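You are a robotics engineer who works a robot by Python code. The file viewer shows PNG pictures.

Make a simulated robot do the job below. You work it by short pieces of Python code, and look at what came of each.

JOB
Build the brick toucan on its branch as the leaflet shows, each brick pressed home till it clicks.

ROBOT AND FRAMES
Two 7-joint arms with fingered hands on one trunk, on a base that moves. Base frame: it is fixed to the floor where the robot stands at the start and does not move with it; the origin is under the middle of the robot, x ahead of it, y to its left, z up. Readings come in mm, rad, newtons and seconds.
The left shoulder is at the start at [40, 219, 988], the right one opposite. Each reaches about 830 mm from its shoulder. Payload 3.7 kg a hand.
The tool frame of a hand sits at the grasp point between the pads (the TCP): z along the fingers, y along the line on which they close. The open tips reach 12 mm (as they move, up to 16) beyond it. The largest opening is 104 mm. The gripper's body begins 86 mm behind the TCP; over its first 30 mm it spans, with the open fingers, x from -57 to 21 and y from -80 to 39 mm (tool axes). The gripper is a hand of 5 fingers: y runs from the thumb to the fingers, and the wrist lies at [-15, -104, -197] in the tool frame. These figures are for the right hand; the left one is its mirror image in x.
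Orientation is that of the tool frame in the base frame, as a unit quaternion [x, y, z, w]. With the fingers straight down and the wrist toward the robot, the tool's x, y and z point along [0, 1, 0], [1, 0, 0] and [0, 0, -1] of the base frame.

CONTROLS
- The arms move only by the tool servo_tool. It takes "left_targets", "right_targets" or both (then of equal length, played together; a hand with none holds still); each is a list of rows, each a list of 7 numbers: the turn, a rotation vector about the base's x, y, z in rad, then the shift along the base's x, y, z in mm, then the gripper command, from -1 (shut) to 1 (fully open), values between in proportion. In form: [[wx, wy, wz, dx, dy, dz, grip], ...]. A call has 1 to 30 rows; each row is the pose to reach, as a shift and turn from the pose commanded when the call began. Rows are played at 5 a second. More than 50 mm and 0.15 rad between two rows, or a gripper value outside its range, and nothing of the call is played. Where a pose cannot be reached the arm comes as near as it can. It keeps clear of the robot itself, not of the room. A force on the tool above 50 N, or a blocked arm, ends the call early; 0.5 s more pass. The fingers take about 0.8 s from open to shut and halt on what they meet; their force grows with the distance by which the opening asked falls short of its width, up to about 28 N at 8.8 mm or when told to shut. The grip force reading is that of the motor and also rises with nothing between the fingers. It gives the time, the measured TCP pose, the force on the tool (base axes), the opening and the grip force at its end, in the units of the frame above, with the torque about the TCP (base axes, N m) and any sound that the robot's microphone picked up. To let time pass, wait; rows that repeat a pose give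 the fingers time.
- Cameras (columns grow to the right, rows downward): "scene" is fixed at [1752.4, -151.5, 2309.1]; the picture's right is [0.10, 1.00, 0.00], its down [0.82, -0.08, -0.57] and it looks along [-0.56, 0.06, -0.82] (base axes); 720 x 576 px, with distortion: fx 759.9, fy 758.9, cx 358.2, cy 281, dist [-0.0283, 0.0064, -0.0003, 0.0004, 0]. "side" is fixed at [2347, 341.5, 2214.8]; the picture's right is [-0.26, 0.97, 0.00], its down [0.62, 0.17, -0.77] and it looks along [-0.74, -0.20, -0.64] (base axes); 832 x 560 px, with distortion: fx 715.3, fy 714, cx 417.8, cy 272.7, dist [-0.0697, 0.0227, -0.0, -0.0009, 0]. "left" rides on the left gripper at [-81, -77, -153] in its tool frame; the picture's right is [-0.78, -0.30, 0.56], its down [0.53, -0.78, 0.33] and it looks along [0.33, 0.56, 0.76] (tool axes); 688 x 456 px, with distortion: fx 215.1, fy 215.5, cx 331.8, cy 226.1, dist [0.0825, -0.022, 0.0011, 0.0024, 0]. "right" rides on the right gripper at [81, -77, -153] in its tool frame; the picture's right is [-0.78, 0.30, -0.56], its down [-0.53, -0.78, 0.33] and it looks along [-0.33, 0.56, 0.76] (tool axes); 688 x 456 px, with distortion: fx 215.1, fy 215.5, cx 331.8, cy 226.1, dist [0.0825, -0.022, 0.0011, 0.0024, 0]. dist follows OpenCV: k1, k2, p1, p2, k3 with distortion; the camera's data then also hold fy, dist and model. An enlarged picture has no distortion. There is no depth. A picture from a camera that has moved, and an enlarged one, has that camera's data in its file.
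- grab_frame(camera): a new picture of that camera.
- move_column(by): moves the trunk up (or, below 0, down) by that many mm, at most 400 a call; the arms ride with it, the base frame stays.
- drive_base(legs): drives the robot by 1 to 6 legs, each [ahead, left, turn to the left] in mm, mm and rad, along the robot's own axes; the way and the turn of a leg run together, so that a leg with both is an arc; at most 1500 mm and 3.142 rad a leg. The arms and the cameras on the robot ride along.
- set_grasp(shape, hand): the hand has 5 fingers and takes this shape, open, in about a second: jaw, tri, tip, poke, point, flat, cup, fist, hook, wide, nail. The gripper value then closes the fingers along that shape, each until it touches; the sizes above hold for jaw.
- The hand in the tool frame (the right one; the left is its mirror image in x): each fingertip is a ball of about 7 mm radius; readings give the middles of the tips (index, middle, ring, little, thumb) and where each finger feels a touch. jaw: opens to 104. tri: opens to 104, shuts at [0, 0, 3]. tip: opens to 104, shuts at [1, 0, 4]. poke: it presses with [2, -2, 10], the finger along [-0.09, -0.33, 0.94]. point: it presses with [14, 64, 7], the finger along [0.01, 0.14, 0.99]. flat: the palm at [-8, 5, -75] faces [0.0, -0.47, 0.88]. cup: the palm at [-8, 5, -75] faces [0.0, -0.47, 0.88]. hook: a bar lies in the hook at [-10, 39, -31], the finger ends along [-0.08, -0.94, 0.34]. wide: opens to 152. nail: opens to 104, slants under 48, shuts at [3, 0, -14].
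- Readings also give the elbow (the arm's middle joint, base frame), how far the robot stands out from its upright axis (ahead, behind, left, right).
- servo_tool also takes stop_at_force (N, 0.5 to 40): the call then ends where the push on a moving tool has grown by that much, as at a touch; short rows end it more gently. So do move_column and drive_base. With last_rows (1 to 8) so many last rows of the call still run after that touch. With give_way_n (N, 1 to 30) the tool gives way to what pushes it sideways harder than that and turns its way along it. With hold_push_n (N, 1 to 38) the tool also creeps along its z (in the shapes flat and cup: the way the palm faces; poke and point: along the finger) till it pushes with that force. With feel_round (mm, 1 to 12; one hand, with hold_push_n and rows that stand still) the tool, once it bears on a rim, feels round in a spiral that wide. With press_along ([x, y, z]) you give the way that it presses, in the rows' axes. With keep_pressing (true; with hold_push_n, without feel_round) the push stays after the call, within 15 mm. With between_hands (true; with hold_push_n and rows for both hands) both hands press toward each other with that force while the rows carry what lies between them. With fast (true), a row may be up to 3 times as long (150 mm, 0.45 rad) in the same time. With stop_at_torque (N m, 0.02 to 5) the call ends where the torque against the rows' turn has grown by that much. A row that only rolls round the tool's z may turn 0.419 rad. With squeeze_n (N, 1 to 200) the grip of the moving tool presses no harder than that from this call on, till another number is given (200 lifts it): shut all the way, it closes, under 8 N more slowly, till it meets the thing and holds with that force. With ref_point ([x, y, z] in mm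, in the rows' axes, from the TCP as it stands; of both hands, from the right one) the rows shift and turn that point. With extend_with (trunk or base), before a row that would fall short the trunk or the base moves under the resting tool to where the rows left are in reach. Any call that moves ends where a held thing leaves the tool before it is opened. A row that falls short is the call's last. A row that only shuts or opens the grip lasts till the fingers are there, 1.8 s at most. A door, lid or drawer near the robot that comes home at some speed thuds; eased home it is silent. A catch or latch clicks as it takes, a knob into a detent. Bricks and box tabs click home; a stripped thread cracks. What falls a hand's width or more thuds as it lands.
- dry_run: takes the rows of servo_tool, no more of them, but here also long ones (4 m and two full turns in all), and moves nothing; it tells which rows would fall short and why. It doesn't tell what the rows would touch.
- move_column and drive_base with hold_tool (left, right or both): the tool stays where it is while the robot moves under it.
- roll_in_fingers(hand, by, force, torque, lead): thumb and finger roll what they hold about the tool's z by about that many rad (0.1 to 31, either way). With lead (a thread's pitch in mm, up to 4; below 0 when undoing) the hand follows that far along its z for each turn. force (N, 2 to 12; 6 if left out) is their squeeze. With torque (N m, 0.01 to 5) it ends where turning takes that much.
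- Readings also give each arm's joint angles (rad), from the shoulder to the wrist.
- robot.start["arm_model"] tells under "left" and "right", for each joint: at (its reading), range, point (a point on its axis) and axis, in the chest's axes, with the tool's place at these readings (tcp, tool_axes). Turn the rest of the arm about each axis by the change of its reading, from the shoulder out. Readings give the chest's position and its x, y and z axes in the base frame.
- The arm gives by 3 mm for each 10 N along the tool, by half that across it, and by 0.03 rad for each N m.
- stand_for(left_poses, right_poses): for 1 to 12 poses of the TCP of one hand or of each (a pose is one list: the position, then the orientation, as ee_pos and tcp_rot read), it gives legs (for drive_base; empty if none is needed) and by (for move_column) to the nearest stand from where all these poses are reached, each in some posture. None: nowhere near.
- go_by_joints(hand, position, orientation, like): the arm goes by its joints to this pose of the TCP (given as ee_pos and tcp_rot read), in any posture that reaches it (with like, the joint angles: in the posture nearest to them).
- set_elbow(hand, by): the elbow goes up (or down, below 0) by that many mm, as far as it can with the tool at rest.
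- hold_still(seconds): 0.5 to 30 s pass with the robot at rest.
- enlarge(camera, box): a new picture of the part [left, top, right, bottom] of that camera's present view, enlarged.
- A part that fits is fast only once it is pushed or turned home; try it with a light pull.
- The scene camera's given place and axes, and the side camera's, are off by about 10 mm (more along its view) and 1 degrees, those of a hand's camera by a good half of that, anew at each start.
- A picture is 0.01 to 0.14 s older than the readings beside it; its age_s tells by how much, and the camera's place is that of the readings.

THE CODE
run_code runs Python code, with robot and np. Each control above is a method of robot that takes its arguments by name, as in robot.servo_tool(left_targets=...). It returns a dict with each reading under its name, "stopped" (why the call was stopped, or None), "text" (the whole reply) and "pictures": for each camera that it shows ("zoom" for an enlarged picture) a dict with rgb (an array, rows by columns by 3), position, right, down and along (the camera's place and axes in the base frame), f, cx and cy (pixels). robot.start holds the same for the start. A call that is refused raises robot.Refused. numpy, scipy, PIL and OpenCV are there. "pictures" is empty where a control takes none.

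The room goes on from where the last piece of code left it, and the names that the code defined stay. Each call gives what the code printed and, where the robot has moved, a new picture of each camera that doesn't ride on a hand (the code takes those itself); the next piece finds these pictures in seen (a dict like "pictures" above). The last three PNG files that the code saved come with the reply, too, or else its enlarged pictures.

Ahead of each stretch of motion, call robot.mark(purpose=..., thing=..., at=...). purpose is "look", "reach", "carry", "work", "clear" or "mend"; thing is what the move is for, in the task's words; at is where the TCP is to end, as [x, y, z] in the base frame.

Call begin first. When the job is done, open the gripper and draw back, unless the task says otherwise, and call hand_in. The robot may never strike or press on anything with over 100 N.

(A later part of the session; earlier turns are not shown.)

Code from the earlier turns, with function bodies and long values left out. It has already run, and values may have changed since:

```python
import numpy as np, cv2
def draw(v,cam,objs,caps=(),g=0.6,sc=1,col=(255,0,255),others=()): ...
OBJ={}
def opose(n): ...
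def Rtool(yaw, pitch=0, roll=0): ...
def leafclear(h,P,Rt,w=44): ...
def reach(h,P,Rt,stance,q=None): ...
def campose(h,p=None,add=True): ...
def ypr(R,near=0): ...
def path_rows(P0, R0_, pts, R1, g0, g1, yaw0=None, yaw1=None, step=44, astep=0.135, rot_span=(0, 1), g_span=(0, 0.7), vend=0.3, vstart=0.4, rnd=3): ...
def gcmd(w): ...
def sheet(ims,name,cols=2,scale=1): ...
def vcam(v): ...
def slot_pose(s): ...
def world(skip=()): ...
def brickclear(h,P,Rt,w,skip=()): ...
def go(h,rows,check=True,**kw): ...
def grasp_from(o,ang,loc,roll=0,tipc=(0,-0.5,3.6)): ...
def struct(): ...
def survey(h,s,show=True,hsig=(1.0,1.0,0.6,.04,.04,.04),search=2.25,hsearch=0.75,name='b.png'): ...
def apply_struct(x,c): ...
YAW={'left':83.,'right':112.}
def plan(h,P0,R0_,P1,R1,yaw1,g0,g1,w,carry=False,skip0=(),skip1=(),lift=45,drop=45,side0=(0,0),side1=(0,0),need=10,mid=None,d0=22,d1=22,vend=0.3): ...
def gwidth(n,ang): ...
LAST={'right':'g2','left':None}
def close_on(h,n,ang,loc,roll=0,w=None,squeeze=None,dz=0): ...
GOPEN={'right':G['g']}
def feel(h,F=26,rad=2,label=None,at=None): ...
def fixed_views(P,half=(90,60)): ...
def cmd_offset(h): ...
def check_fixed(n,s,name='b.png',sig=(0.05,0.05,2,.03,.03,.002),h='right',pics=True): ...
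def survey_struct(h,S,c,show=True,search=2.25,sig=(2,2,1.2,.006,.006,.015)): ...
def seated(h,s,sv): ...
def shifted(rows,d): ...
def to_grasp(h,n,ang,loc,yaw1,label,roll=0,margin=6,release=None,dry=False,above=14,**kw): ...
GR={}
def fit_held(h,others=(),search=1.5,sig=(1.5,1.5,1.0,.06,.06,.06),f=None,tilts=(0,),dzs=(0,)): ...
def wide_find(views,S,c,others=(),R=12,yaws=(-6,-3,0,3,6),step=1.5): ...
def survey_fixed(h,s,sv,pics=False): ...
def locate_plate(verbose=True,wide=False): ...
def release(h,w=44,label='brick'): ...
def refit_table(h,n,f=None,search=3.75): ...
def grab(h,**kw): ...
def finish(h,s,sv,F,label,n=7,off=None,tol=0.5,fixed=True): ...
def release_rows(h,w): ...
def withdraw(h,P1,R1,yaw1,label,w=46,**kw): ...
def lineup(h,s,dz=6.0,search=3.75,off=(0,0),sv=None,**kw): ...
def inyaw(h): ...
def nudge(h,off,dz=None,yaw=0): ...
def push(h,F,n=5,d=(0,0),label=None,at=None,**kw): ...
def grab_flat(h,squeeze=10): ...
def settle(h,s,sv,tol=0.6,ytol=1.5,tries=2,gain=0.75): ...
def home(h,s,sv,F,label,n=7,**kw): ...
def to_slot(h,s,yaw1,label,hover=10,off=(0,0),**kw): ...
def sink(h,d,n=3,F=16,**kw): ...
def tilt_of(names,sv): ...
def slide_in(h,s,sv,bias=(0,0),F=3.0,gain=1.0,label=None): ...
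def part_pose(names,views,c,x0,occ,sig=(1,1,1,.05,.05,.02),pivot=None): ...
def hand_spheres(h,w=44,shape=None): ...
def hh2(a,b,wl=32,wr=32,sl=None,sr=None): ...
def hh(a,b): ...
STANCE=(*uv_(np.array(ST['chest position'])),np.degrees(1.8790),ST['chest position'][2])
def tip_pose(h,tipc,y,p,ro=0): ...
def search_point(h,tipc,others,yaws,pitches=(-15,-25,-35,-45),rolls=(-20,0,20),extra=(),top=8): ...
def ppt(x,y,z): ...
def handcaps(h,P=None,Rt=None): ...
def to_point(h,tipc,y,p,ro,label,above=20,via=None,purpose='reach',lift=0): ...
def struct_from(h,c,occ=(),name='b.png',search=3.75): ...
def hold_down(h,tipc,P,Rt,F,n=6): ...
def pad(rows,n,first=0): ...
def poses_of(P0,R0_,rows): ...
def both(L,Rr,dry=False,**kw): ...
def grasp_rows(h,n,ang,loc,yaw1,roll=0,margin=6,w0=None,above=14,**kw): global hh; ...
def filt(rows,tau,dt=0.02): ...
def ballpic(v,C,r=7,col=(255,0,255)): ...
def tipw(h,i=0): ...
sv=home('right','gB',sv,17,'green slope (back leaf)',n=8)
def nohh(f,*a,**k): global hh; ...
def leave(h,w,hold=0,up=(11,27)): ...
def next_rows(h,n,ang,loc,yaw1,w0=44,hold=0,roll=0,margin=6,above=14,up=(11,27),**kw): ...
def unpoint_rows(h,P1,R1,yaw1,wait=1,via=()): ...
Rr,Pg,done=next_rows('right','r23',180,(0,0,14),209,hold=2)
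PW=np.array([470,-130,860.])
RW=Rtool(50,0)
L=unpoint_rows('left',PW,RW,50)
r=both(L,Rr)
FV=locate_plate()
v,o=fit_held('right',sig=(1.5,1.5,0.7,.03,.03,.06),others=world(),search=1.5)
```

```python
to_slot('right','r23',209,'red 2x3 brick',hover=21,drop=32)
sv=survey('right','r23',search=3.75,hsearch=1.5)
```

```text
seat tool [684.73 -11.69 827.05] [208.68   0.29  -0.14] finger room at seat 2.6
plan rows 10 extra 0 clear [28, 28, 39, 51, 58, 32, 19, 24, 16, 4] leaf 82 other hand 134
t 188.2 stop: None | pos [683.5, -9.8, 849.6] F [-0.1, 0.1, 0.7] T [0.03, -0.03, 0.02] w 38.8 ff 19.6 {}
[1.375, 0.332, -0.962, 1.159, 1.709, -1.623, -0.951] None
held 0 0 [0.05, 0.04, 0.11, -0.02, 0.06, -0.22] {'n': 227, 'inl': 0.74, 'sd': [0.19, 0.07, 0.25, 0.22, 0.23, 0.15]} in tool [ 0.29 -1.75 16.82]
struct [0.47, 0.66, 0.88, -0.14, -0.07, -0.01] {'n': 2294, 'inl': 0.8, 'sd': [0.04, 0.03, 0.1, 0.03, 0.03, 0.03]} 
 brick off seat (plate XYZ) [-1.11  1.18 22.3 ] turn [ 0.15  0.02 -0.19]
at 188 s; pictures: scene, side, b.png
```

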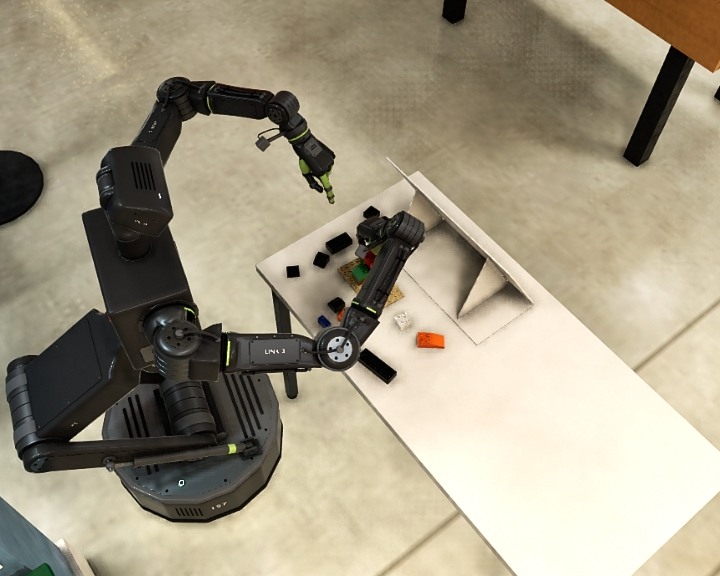

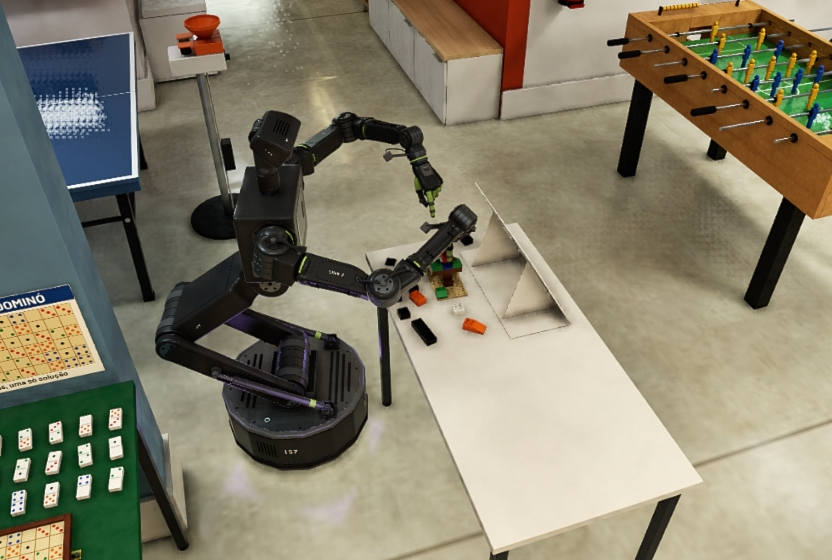

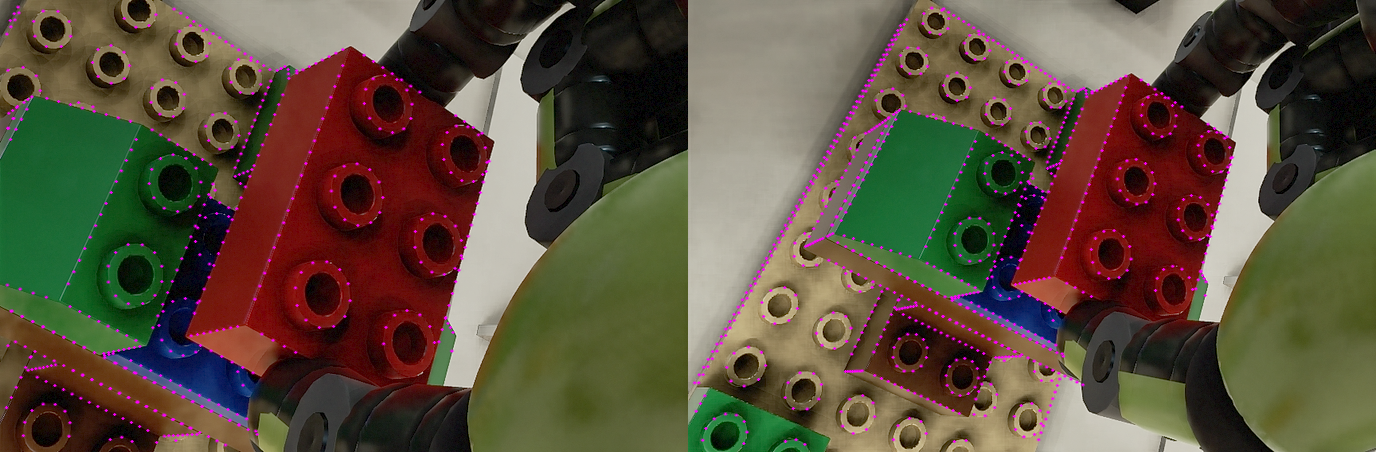

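```python
sv=lineup('right','r23',dz=14.3,off=(0,0),sv=sv)
```

```text
t 189.1 stop: None | pos [686.8, -11.2, 840.3] F [0.7, -0.1, 0.3] T [-0.05, 0.02, -0.02] w 38.8 ff 20.0 {}
held 0 0 [0.02, -0.02, 0.05, -0.04, 0.01, 0.03] {'n': 228, 'inl': 0.75, 'sd': [0.2, 0.07, 0.26, 0.22, 0.23, 0.15]} in tool [ 0.32 -1.75 16.77]
struct [0.22, 1.12, -0.28, -0.14, -0.1, 0.1] {'n': 2255, 'inl': 0.82, 'sd': [0.04, 0.03, 0.09, 0.03, 0.03, 0.02]} 
 brick off seat (plate XYZ) [ 0.64 -0.89 13.47] turn [ 0.06  0.05 -0.13]
at 189 s; pictures: scene, side, b.png
```

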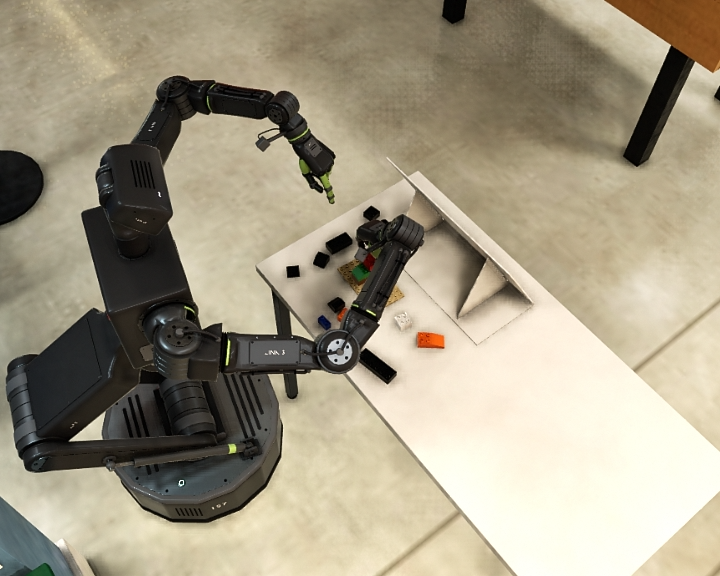

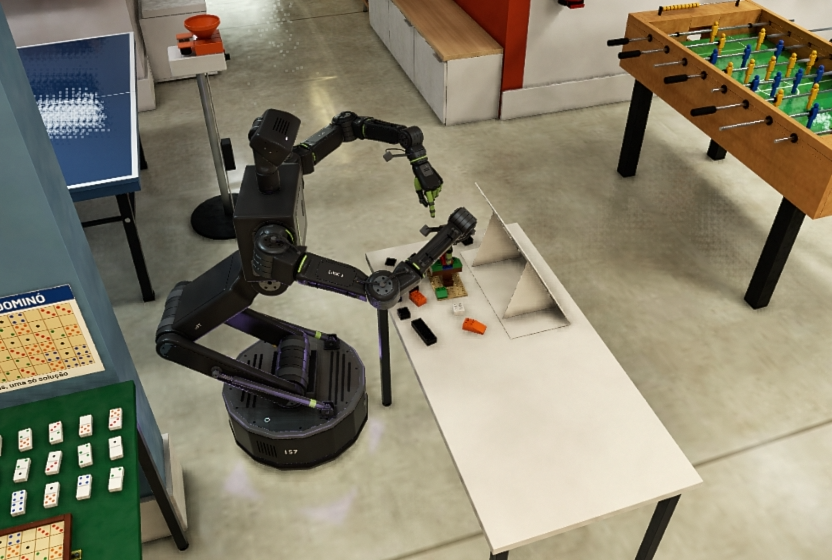

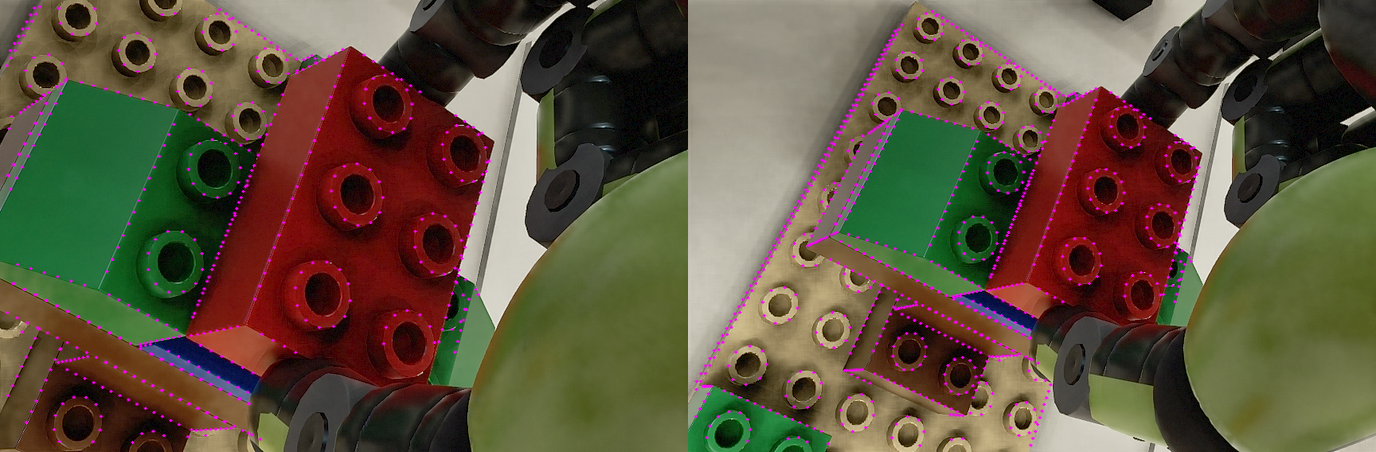

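```python
apply_struct(sv['x'],sv['c'])
sv=slide_in('right','r23',sv,F=2.5,gain=1.15,label='red 2x3 brick')
```

```text
t 190.0 stop: None | pos [684.3, -11.2, 836.5] F [-0.9, -0.4, -0.4] T [0.02, 0.01, 0.0] w 38.9 ff 20.4 {}
[] None [-0.4, 27.4, 3.8] [-0.4, -29.0, 3.3]
held 0 0 [0.04, -0.03, -0.0, -0.15, -0.13, -0.06] {'n': 210, 'inl': 0.71, 'sd': [0.24, 0.09, 0.31, 0.24, 0.25, 0.15]} in tool [ 0.42 -1.78 16.77]
struct [-0.17, -1.51, -0.94, -0.24, -0.01, -0.03] {'n': 2272, 'inl': 0.8, 'sd': [0.04, 0.03, 0.09, 0.03, 0.03, 0.03]} 
 brick off seat (plate XYZ) [ 0.25  0.41 10.17] turn [-0.12  0.03 -0.22]
at 190 s; pictures: scene, side, b.png
```

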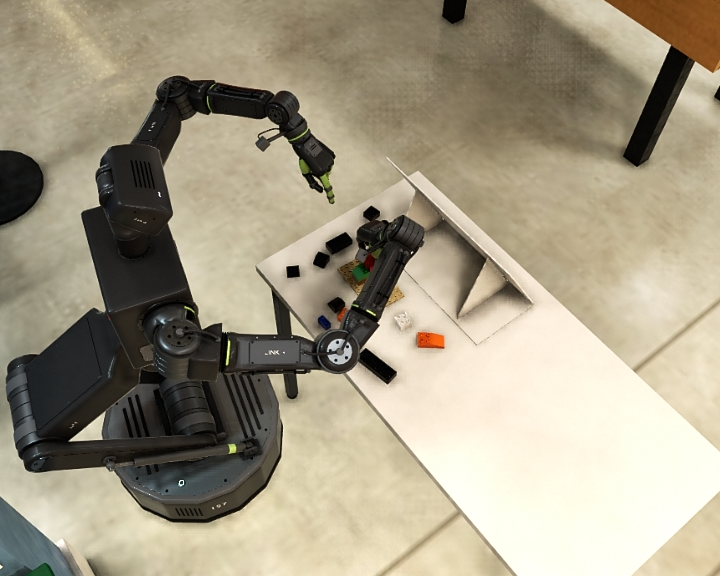

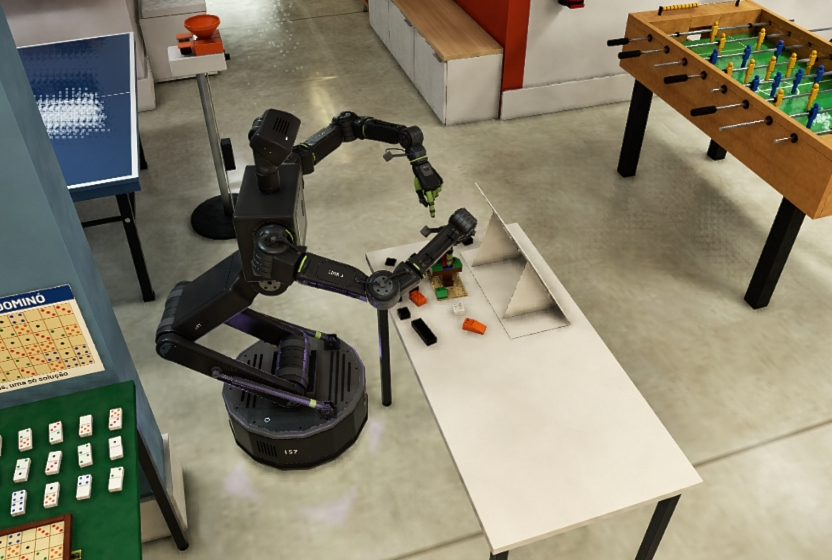

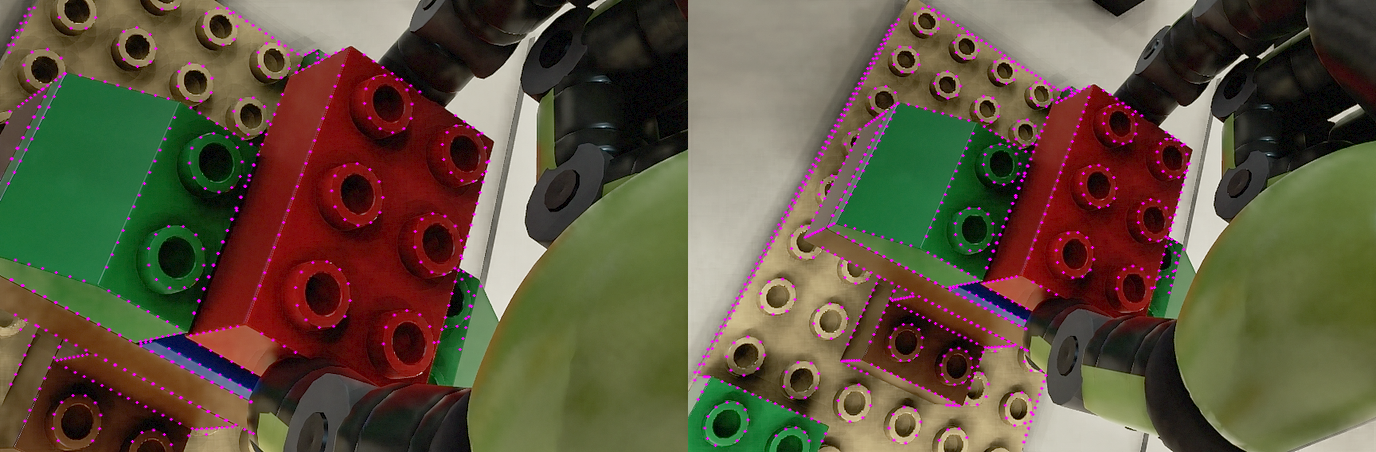

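```python
apply_struct(sv['x'],sv['c'])
sv=home('right','r23',sv,16,'red 2x3 brick',n=10); print(sv['click'])
```

```text
t 192.2 stop: None | pos [683.7, -11.6, 825.1] F [1.9, 0.5, 15.8] T [0.05, -0.12, 0.04] w 39.3 ff 19.9 {'heard': 'click'}
['heard: click'] [1.41, 0.05, 10.7] [0.0, 25.8, 4.3] [0.4, -29.8, 2.6]
[[0.2, 23.7, 4.3], None, None, None, [-0.3, -25.9, 3.6]]
held 0 0 [0.38, 0.17, 1.54, -0.08, -0.36, 0.16] {'n': 206, 'inl': 0.74, 'sd': [0.28, 0.1, 0.35, 0.23, 0.27, 0.16]} in tool [ 0.49 -2.26 15.23]
struct [0.33, 1.51, 0.88, -0.21, -0.03, -0.29] {'n': 2183, 'inl': 0.83, 'sd': [0.04, 0.03, 0.09, 0.03, 0.03, 0.03]} 
 brick off seat (plate XYZ) [ 0.09 -0.03  0.23] turn [ 0.13 -0.19  0.25]
True
at 192 s; pictures: scene, side, b.png
```

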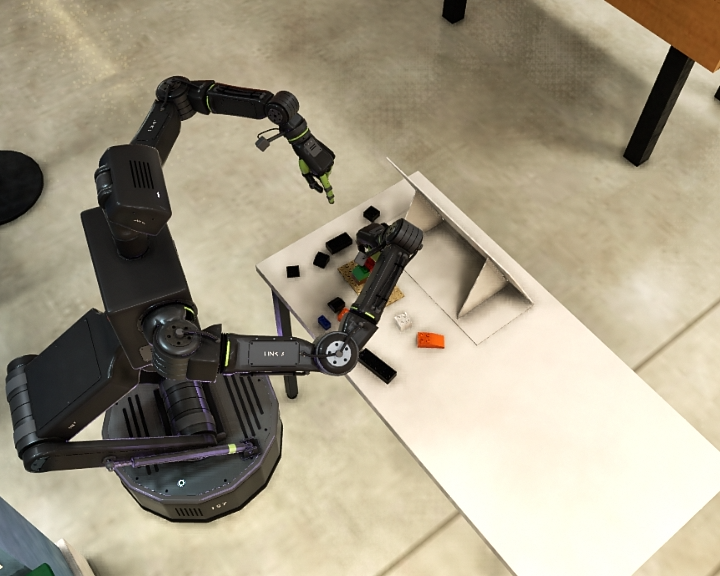

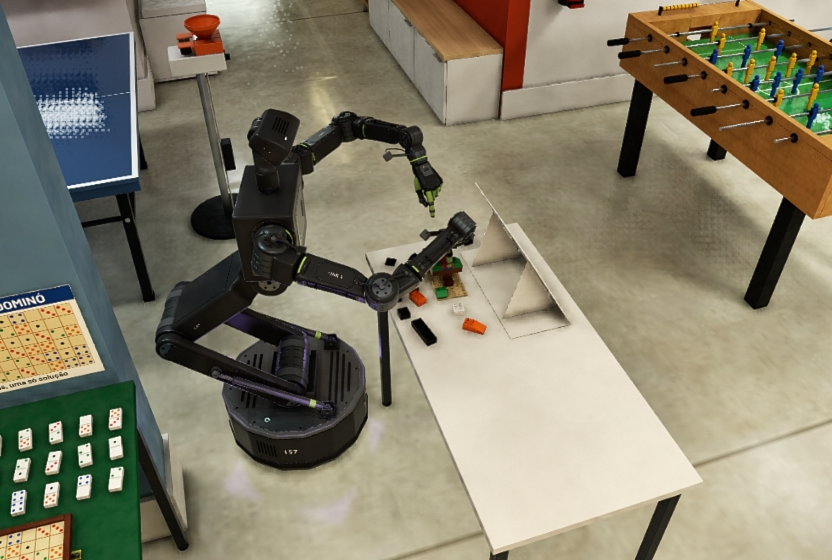

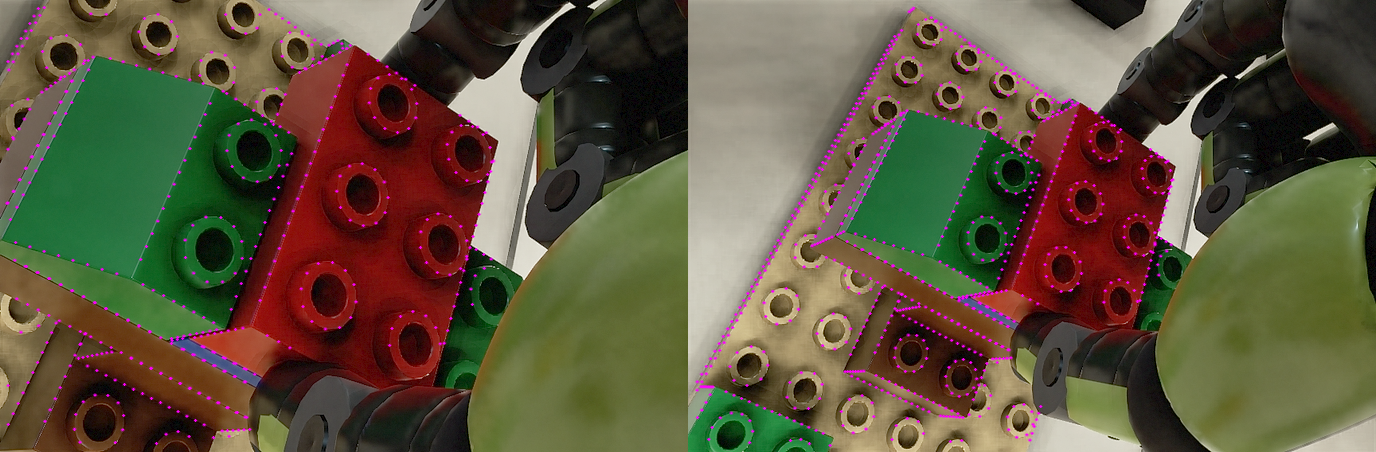

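```python
seated('right','r23',sv)
def goto_next(h,n,ang,loc,yaw1,label,**kw):
    rows,Pg,done=next_rows(h,n,ang,loc,yaw1,**kw); o='left' if h=='right' else 'right'; po=campose(o)
    hc=min(hh(*((p,po) if h=='left' else (po,p))) for p in poses_of(*campose(h),rows)); print('other hand',round(hc)); assert hc>25
    r=robot.dry_run(**{h+'_targets':rows})
    if 'every row is in reach' not in r['text']: raise RuntimeError(r['text'])
    robot.mark(purpose='reach',thing=label,at=[float(x) for x in Pg]); r=go(h,rows,check=False); done(); print(r.get('heard'),r[h+'_joint angles'])
goto_next('right','k26',90,(8,0,14),134,'black 2x6 brick',w0=60)
FV=locate_plate()
sheet([draw(v,vcam(v),struct(),v['caps'])[:563] for v in FV],'a.png')
```

```text
k26 yaw 133.6 finger room 69.8
plan rows 12 extra 0 clear [25, 20, 14, 22, 39, 59, 58, 51, 42, 32, 71, 66] leaf 85 other hand 999
other hand 134
t 196.6 stop: None | pos [939.3, -11.5, 772.1] F [-0.4, -0.5, 0.1] T [0.02, -0.02, 0.01] w 43.8 ff 0.0 {}
None [0.894, 1.292, -0.859, 2.039, 1.302, -1.066, 0.246]
plate [-1.27, -0.35, -0.45, -0.08, -0.05, -0.04] {'n': 3612, 'inl': 0.78, 'sd': [0.06, 0.03, 0.07, 0.03, 0.03, 0.03]} -> [693.27  -6.67] 28.7
at 197 s; pictures: scene, side, a.png
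```

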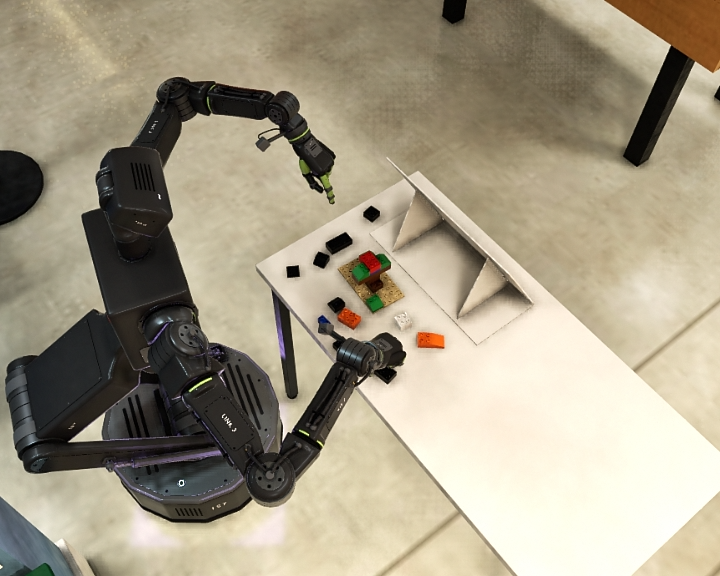

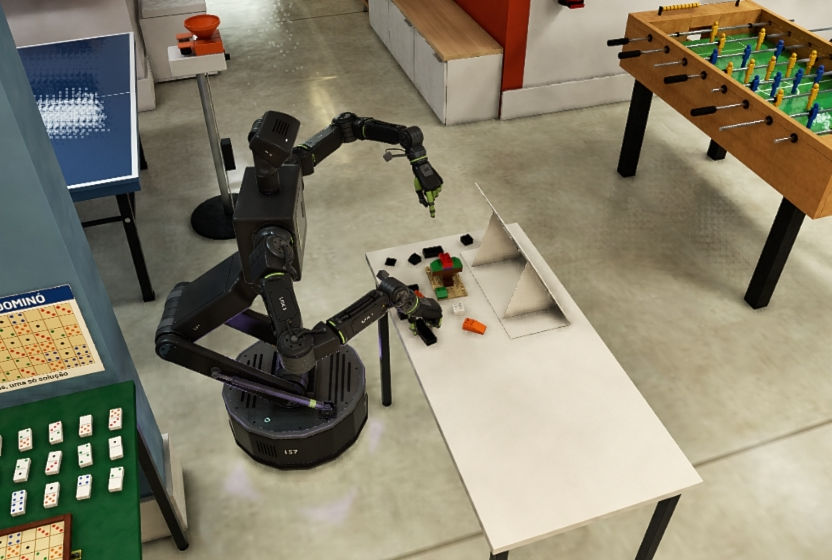

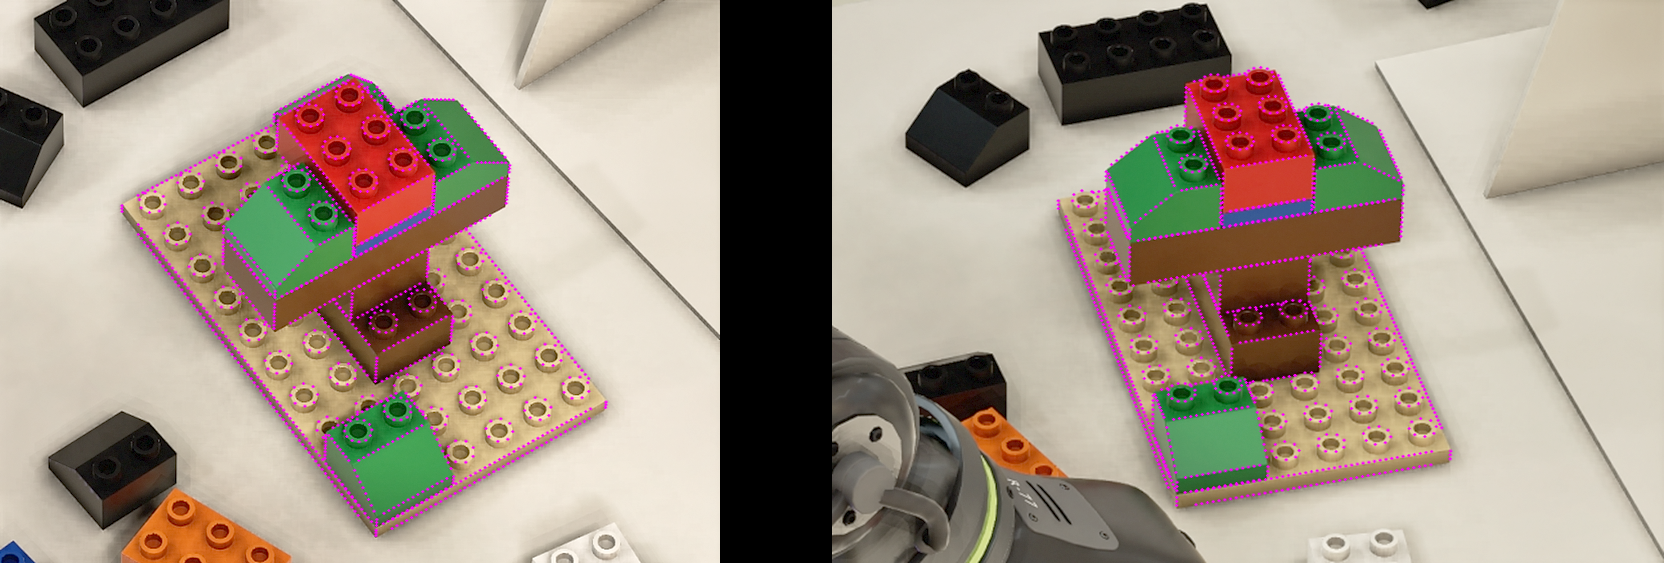

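```python
v,o=grab('right',squeeze=20); print(inyaw('right'))
v,o=fit_held('right',sig=(1.5,1.5,0.7,.03,.03,.06),others=world(),search=1.5); print(inyaw('right'))
sheet([draw(v,vcam(v),[o],v['caps'],g=0.45)],'a.png',cols=1)
```

```text
k26 on table [-0.08, -0.81, -0.01, 0.03, 0.02, -0.02] {'n': 372, 'inl': 0.77, 'sd': [0.06, 0.12, 0.2, 0.11, 0.1, 0.09]}
to go (tool axes) [-0.28  1.32 13.93]
t 198.8 stop: None | pos [937.4, -9.3, 758.6] F [0.4, -0.7, 0.8] T [0.02, -0.02, 0.0] w 26.3 ff 19.8 {}
grasp error (tool axes) [-0.89  1.71 -0.55] [0.2, 19.8, 4.0] [0.6, -20.2, 1.2] [[0.5, 15.6, 4.2], None, None, None, [0.1, -16.5, 2.3]]
held 0 0 [0.11, 1.84, 0.62, 0.28, -0.48, 0.06] {'n': 287, 'inl': 0.75, 'sd': [0.08, 0.14, 0.25, 0.28, 0.26, 0.15]} in tool [ 7.42 -0.96 17.6 ]
-0.24
held 0 0 [0.02, -0.09, 0.2, 0.02, -0.08, -0.03] {'n': 283, 'inl': 0.77, 'sd': [0.08, 0.15, 0.27, 0.28, 0.26, 0.15]} in tool [ 7.45 -1.05 17.41]
-0.21
at 199 s; pictures: scene, side, a.png
```

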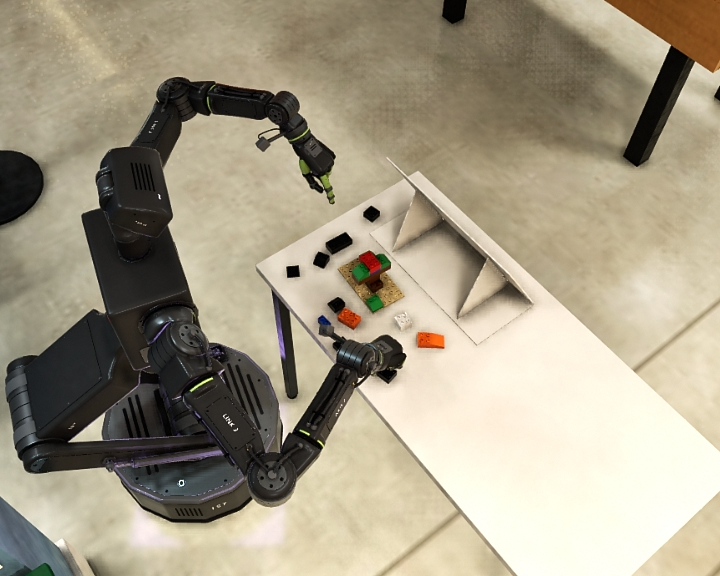

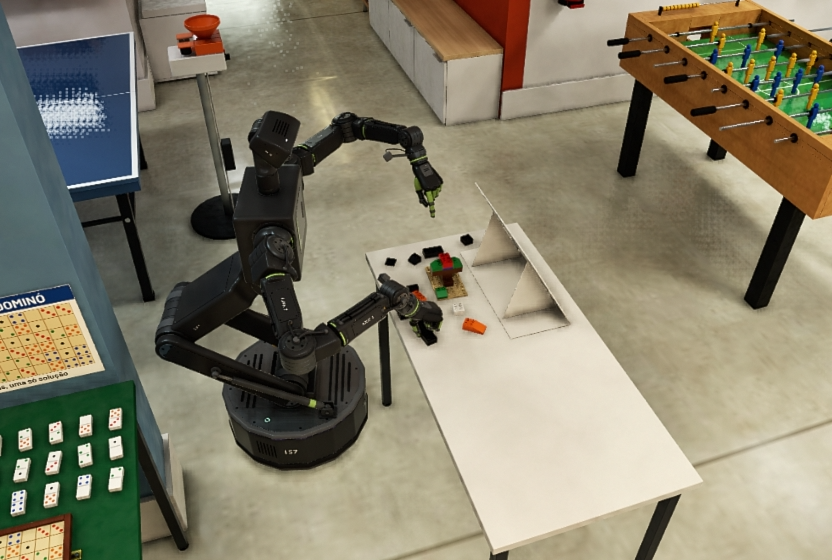

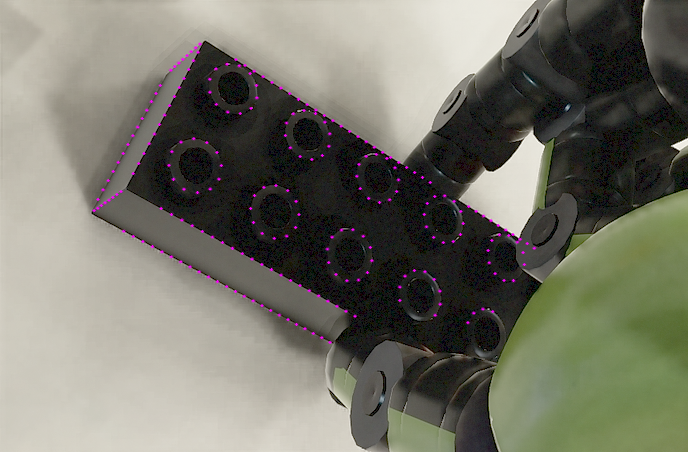

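```python
to_slot('right','k26',119,'black 2x6 brick',hover=13,drop=38,need=14)
v,o=fit_held('right',sig=(1.5,1.5,1.0,.06,.06,.1),others=struct(),search=1.5,tilts=(0,-4,4)); print(inyaw('right'))
sv=survey('right','k26',search=3.75,hsearch=0.75)
```

```text
seat tool [685.42  -9.8  846.67] [118.5    0.04   0.54] finger room at seat 3.7
plan rows 10 extra 0 clear [31, 28, 45, 54, 25, 18, 27, 33, 20, 9] leaf 105 other hand 143
t 201.8 stop: None | pos [685.0, -10.6, 859.0] F [1.0, 0.2, 0.2] T [0.01, 0.03, -0.02] w 24.7 ff 20.3 {}
[1.346, 0.424, -1.054, 1.77, 0.881, -1.651, 0.918] None
held 4 0 [-0.02, 0.16, -0.29, 2.24, -3.95, -0.08] {'n': 284, 'inl': 0.8, 'sd': [0.07, 0.18, 0.31, 0.29, 0.26, 0.14]} in tool [ 7.26 -0.86 17.78]
-0.12
held 0 0 [0.0, 0.01, -0.03, 0.03, 0.0, -0.0] {'n': 287, 'inl': 0.77, 'sd': [0.07, 0.17, 0.29, 0.29, 0.26, 0.14]} in tool [ 7.25 -0.85 17.81]
struct [1.37, -0.63, -0.45, -0.09, 0.16, 0.12] {'n': 1673, 'inl': 0.85, 'sd': [0.06, 0.07, 0.12, 0.05, 0.04, 0.03]} 
 brick off seat (plate XYZ) [ 0.44  0.25 11.87] turn [ 0.1  -0.99  0.02]
at 202 s; pictures: scene, side, b.png
```

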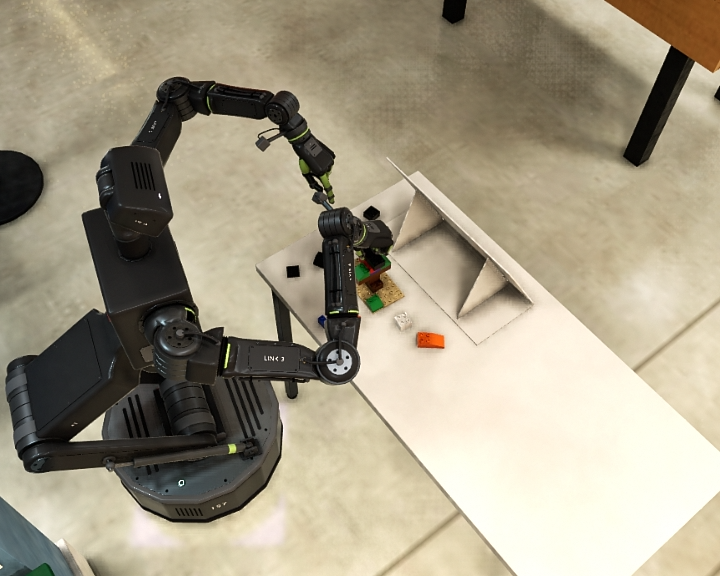

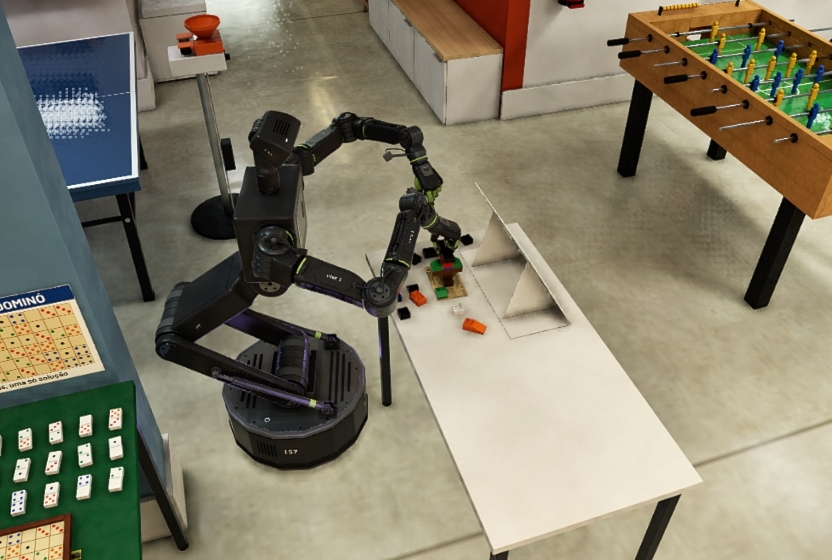

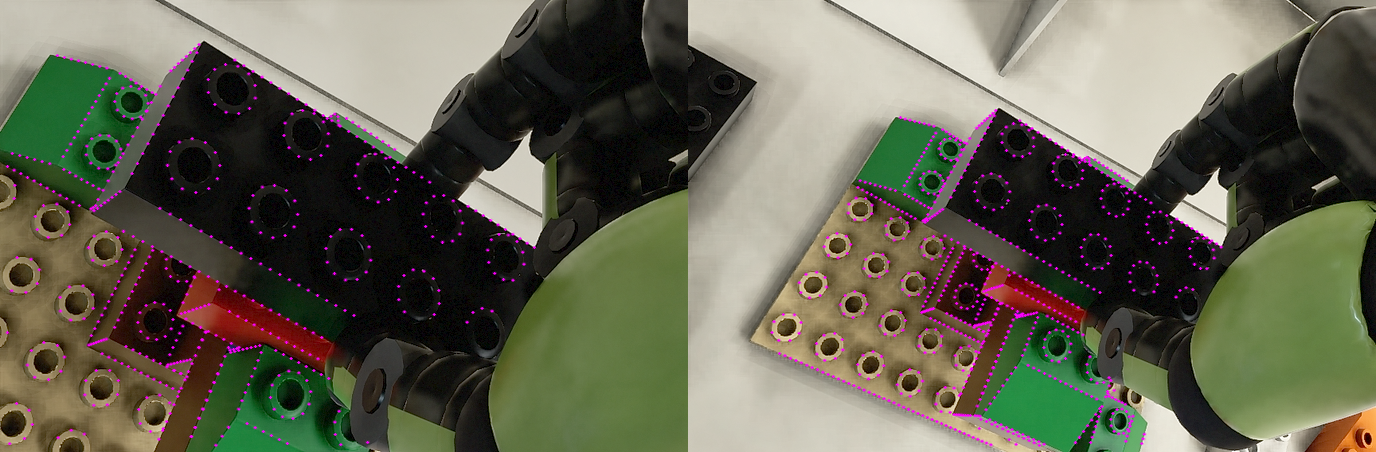

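```python
sv=lineup('right','k26',dz=6.0,sv=sv)
```

```text
t 202.5 stop: None | pos [685.3, -10.6, 853.5] F [-0.9, -0.4, 0.1] T [-0.03, 0.01, -0.01] w 24.7 ff 20.0 {}
held 0 0 [0.03, -0.0, 0.05, -0.04, -0.05, 0.0] {'n': 298, 'inl': 0.81, 'sd': [0.06, 0.16, 0.27, 0.28, 0.26, 0.14]} in tool [ 7.22 -0.88 17.76]
struct [-0.39, 0.72, 0.38, -0.07, 0.21, -0.07] {'n': 1578, 'inl': 0.85, 'sd': [0.06, 0.07, 0.12, 0.05, 0.05, 0.03]} 
 brick off seat (plate XYZ) [ 0.76 -0.31  6.67] turn [0.16 0.11 0.06]
at 203 s; pictures: scene, side, b.png
```

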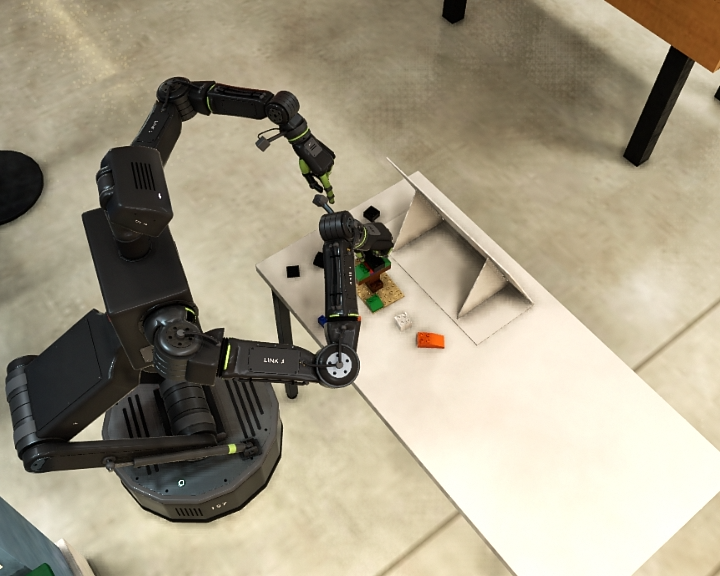

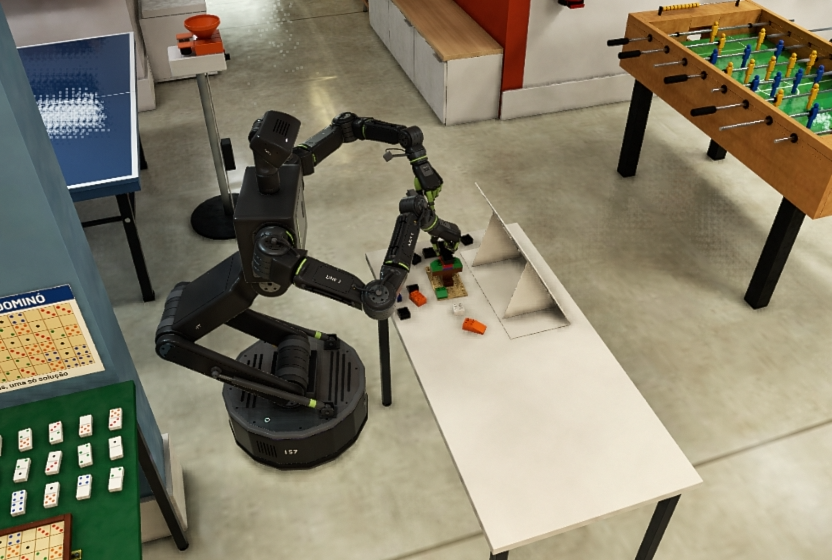

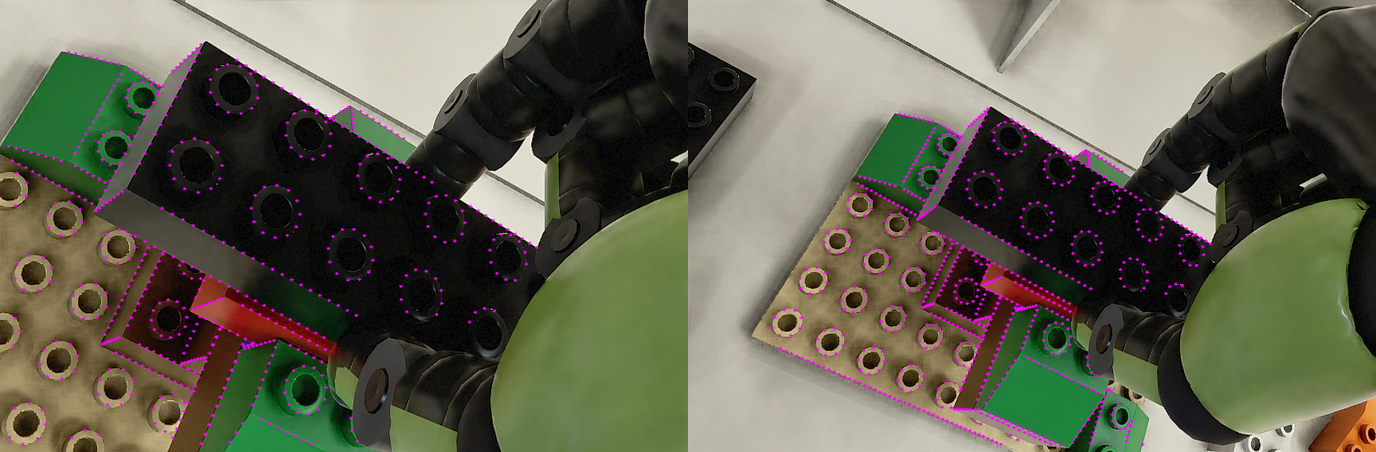

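```python
apply_struct(sv['x'],sv['c'])
sv=slide_in('right','k26',sv,F=3,gain=0.9,label='black 2x6 brick')
```

```text
t 203.6 stop: None | pos [685.8, -9.5, 849.6] F [0.5, 0.8, 2.4] T [-0.03, 0.01, -0.01] w 24.7 ff 20.5 {}
[] None [0.2, 19.8, 4.0] [0.5, -20.1, 2.8]
held 0 0 [-0.02, 0.02, 0.21, 0.33, -0.52, 0.1] {'n': 290, 'inl': 0.8, 'sd': [0.07, 0.18, 0.32, 0.28, 0.26, 0.14]} in tool [ 7.08 -0.86 17.62]
struct [-1.13, -0.13, 0.75, -0.04, 0.15, 0.02] {'n': 1509, 'inl': 0.84, 'sd': [0.06, 0.08, 0.12, 0.05, 0.05, 0.04]} 
 brick off seat (plate XYZ) [-0.22  0.07  3.26] turn [ 0.24 -0.51  0.16]
at 204 s; pictures: scene, side, b.png
```

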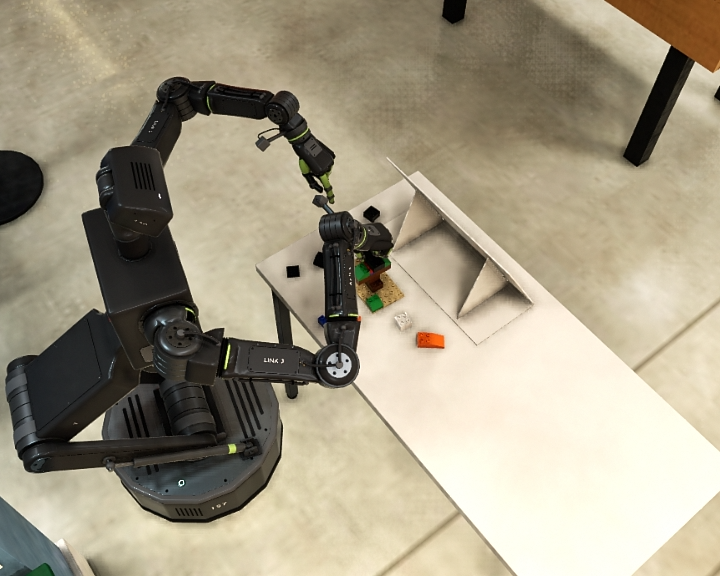

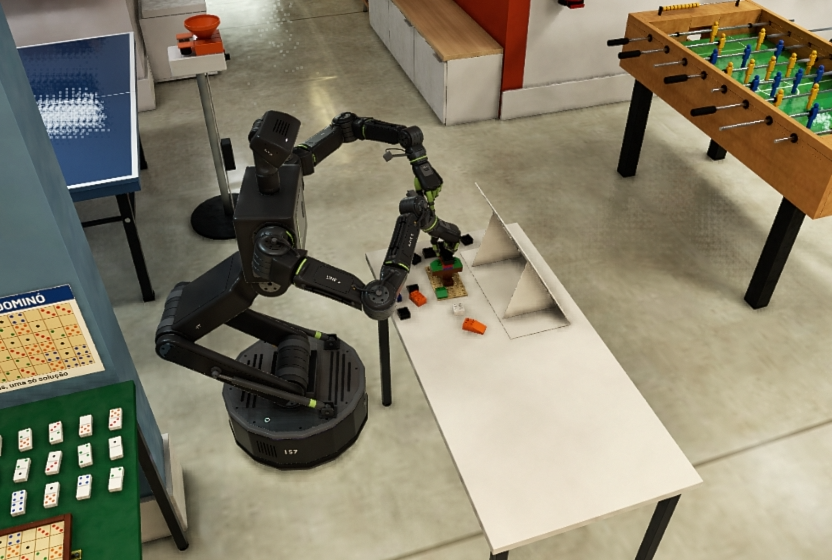

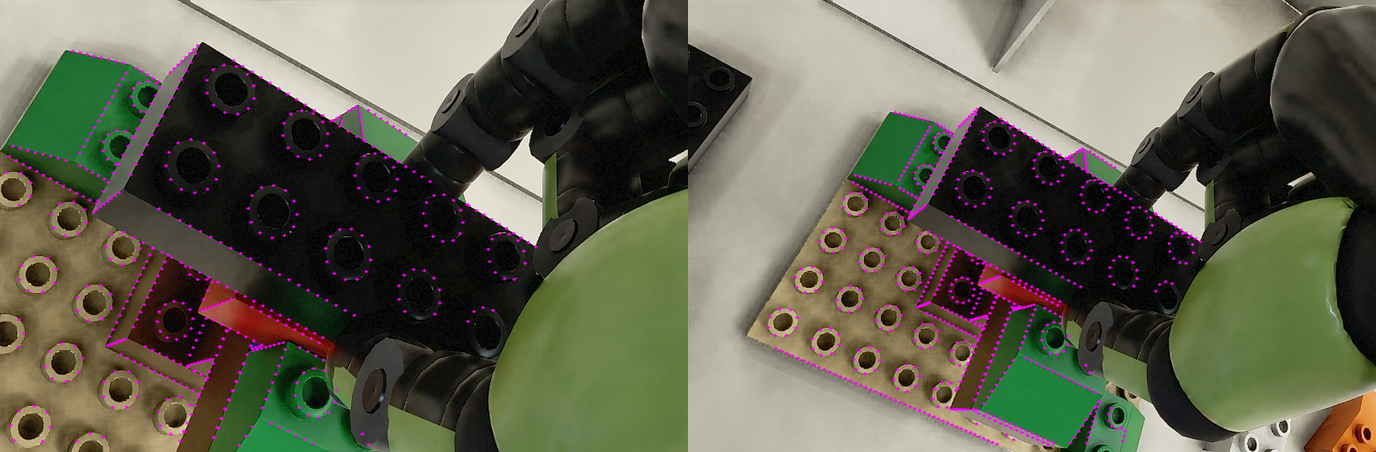

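```python
apply_struct(sv['x'],sv['c'])
sv=home('right','k26',sv,22,'black 2x6 brick',n=8); print(sv['click'])
```

```text
t 205.3 stop: None | pos [685.1, -11.3, 843.9] F [2.3, -0.9, 21.0] T [-0.02, -0.01, -0.02] w 26.5 ff 20.3 {'heard': 'click'}
['heard: click'] [1.4, -1.02, 15.08] [0.1, 19.2, 3.0] [0.1, -20.5, 1.6]
[[0.5, 15.5, 2.3], None, None, None, [-0.1, -16.2, 2.6]]
held 0 0 [0.07, -0.01, 2.17, -0.74, -0.62, 0.01] {'n': 285, 'inl': 0.77, 'sd': [0.07, 0.18, 0.32, 0.27, 0.26, 0.14]} in tool [ 7.04 -1.1  15.46]
struct [-0.72, -0.35, 1.01, -0.1, 0.15, 0.02] {'n': 1504, 'inl': 0.85, 'sd': [0.06, 0.08, 0.13, 0.06, 0.05, 0.04]} 
 brick off seat (plate XYZ) [-0.27  0.11 -0.39] turn [ 0.11 -0.52  0.17]
True
at 205 s; pictures: scene, side, b.png
```

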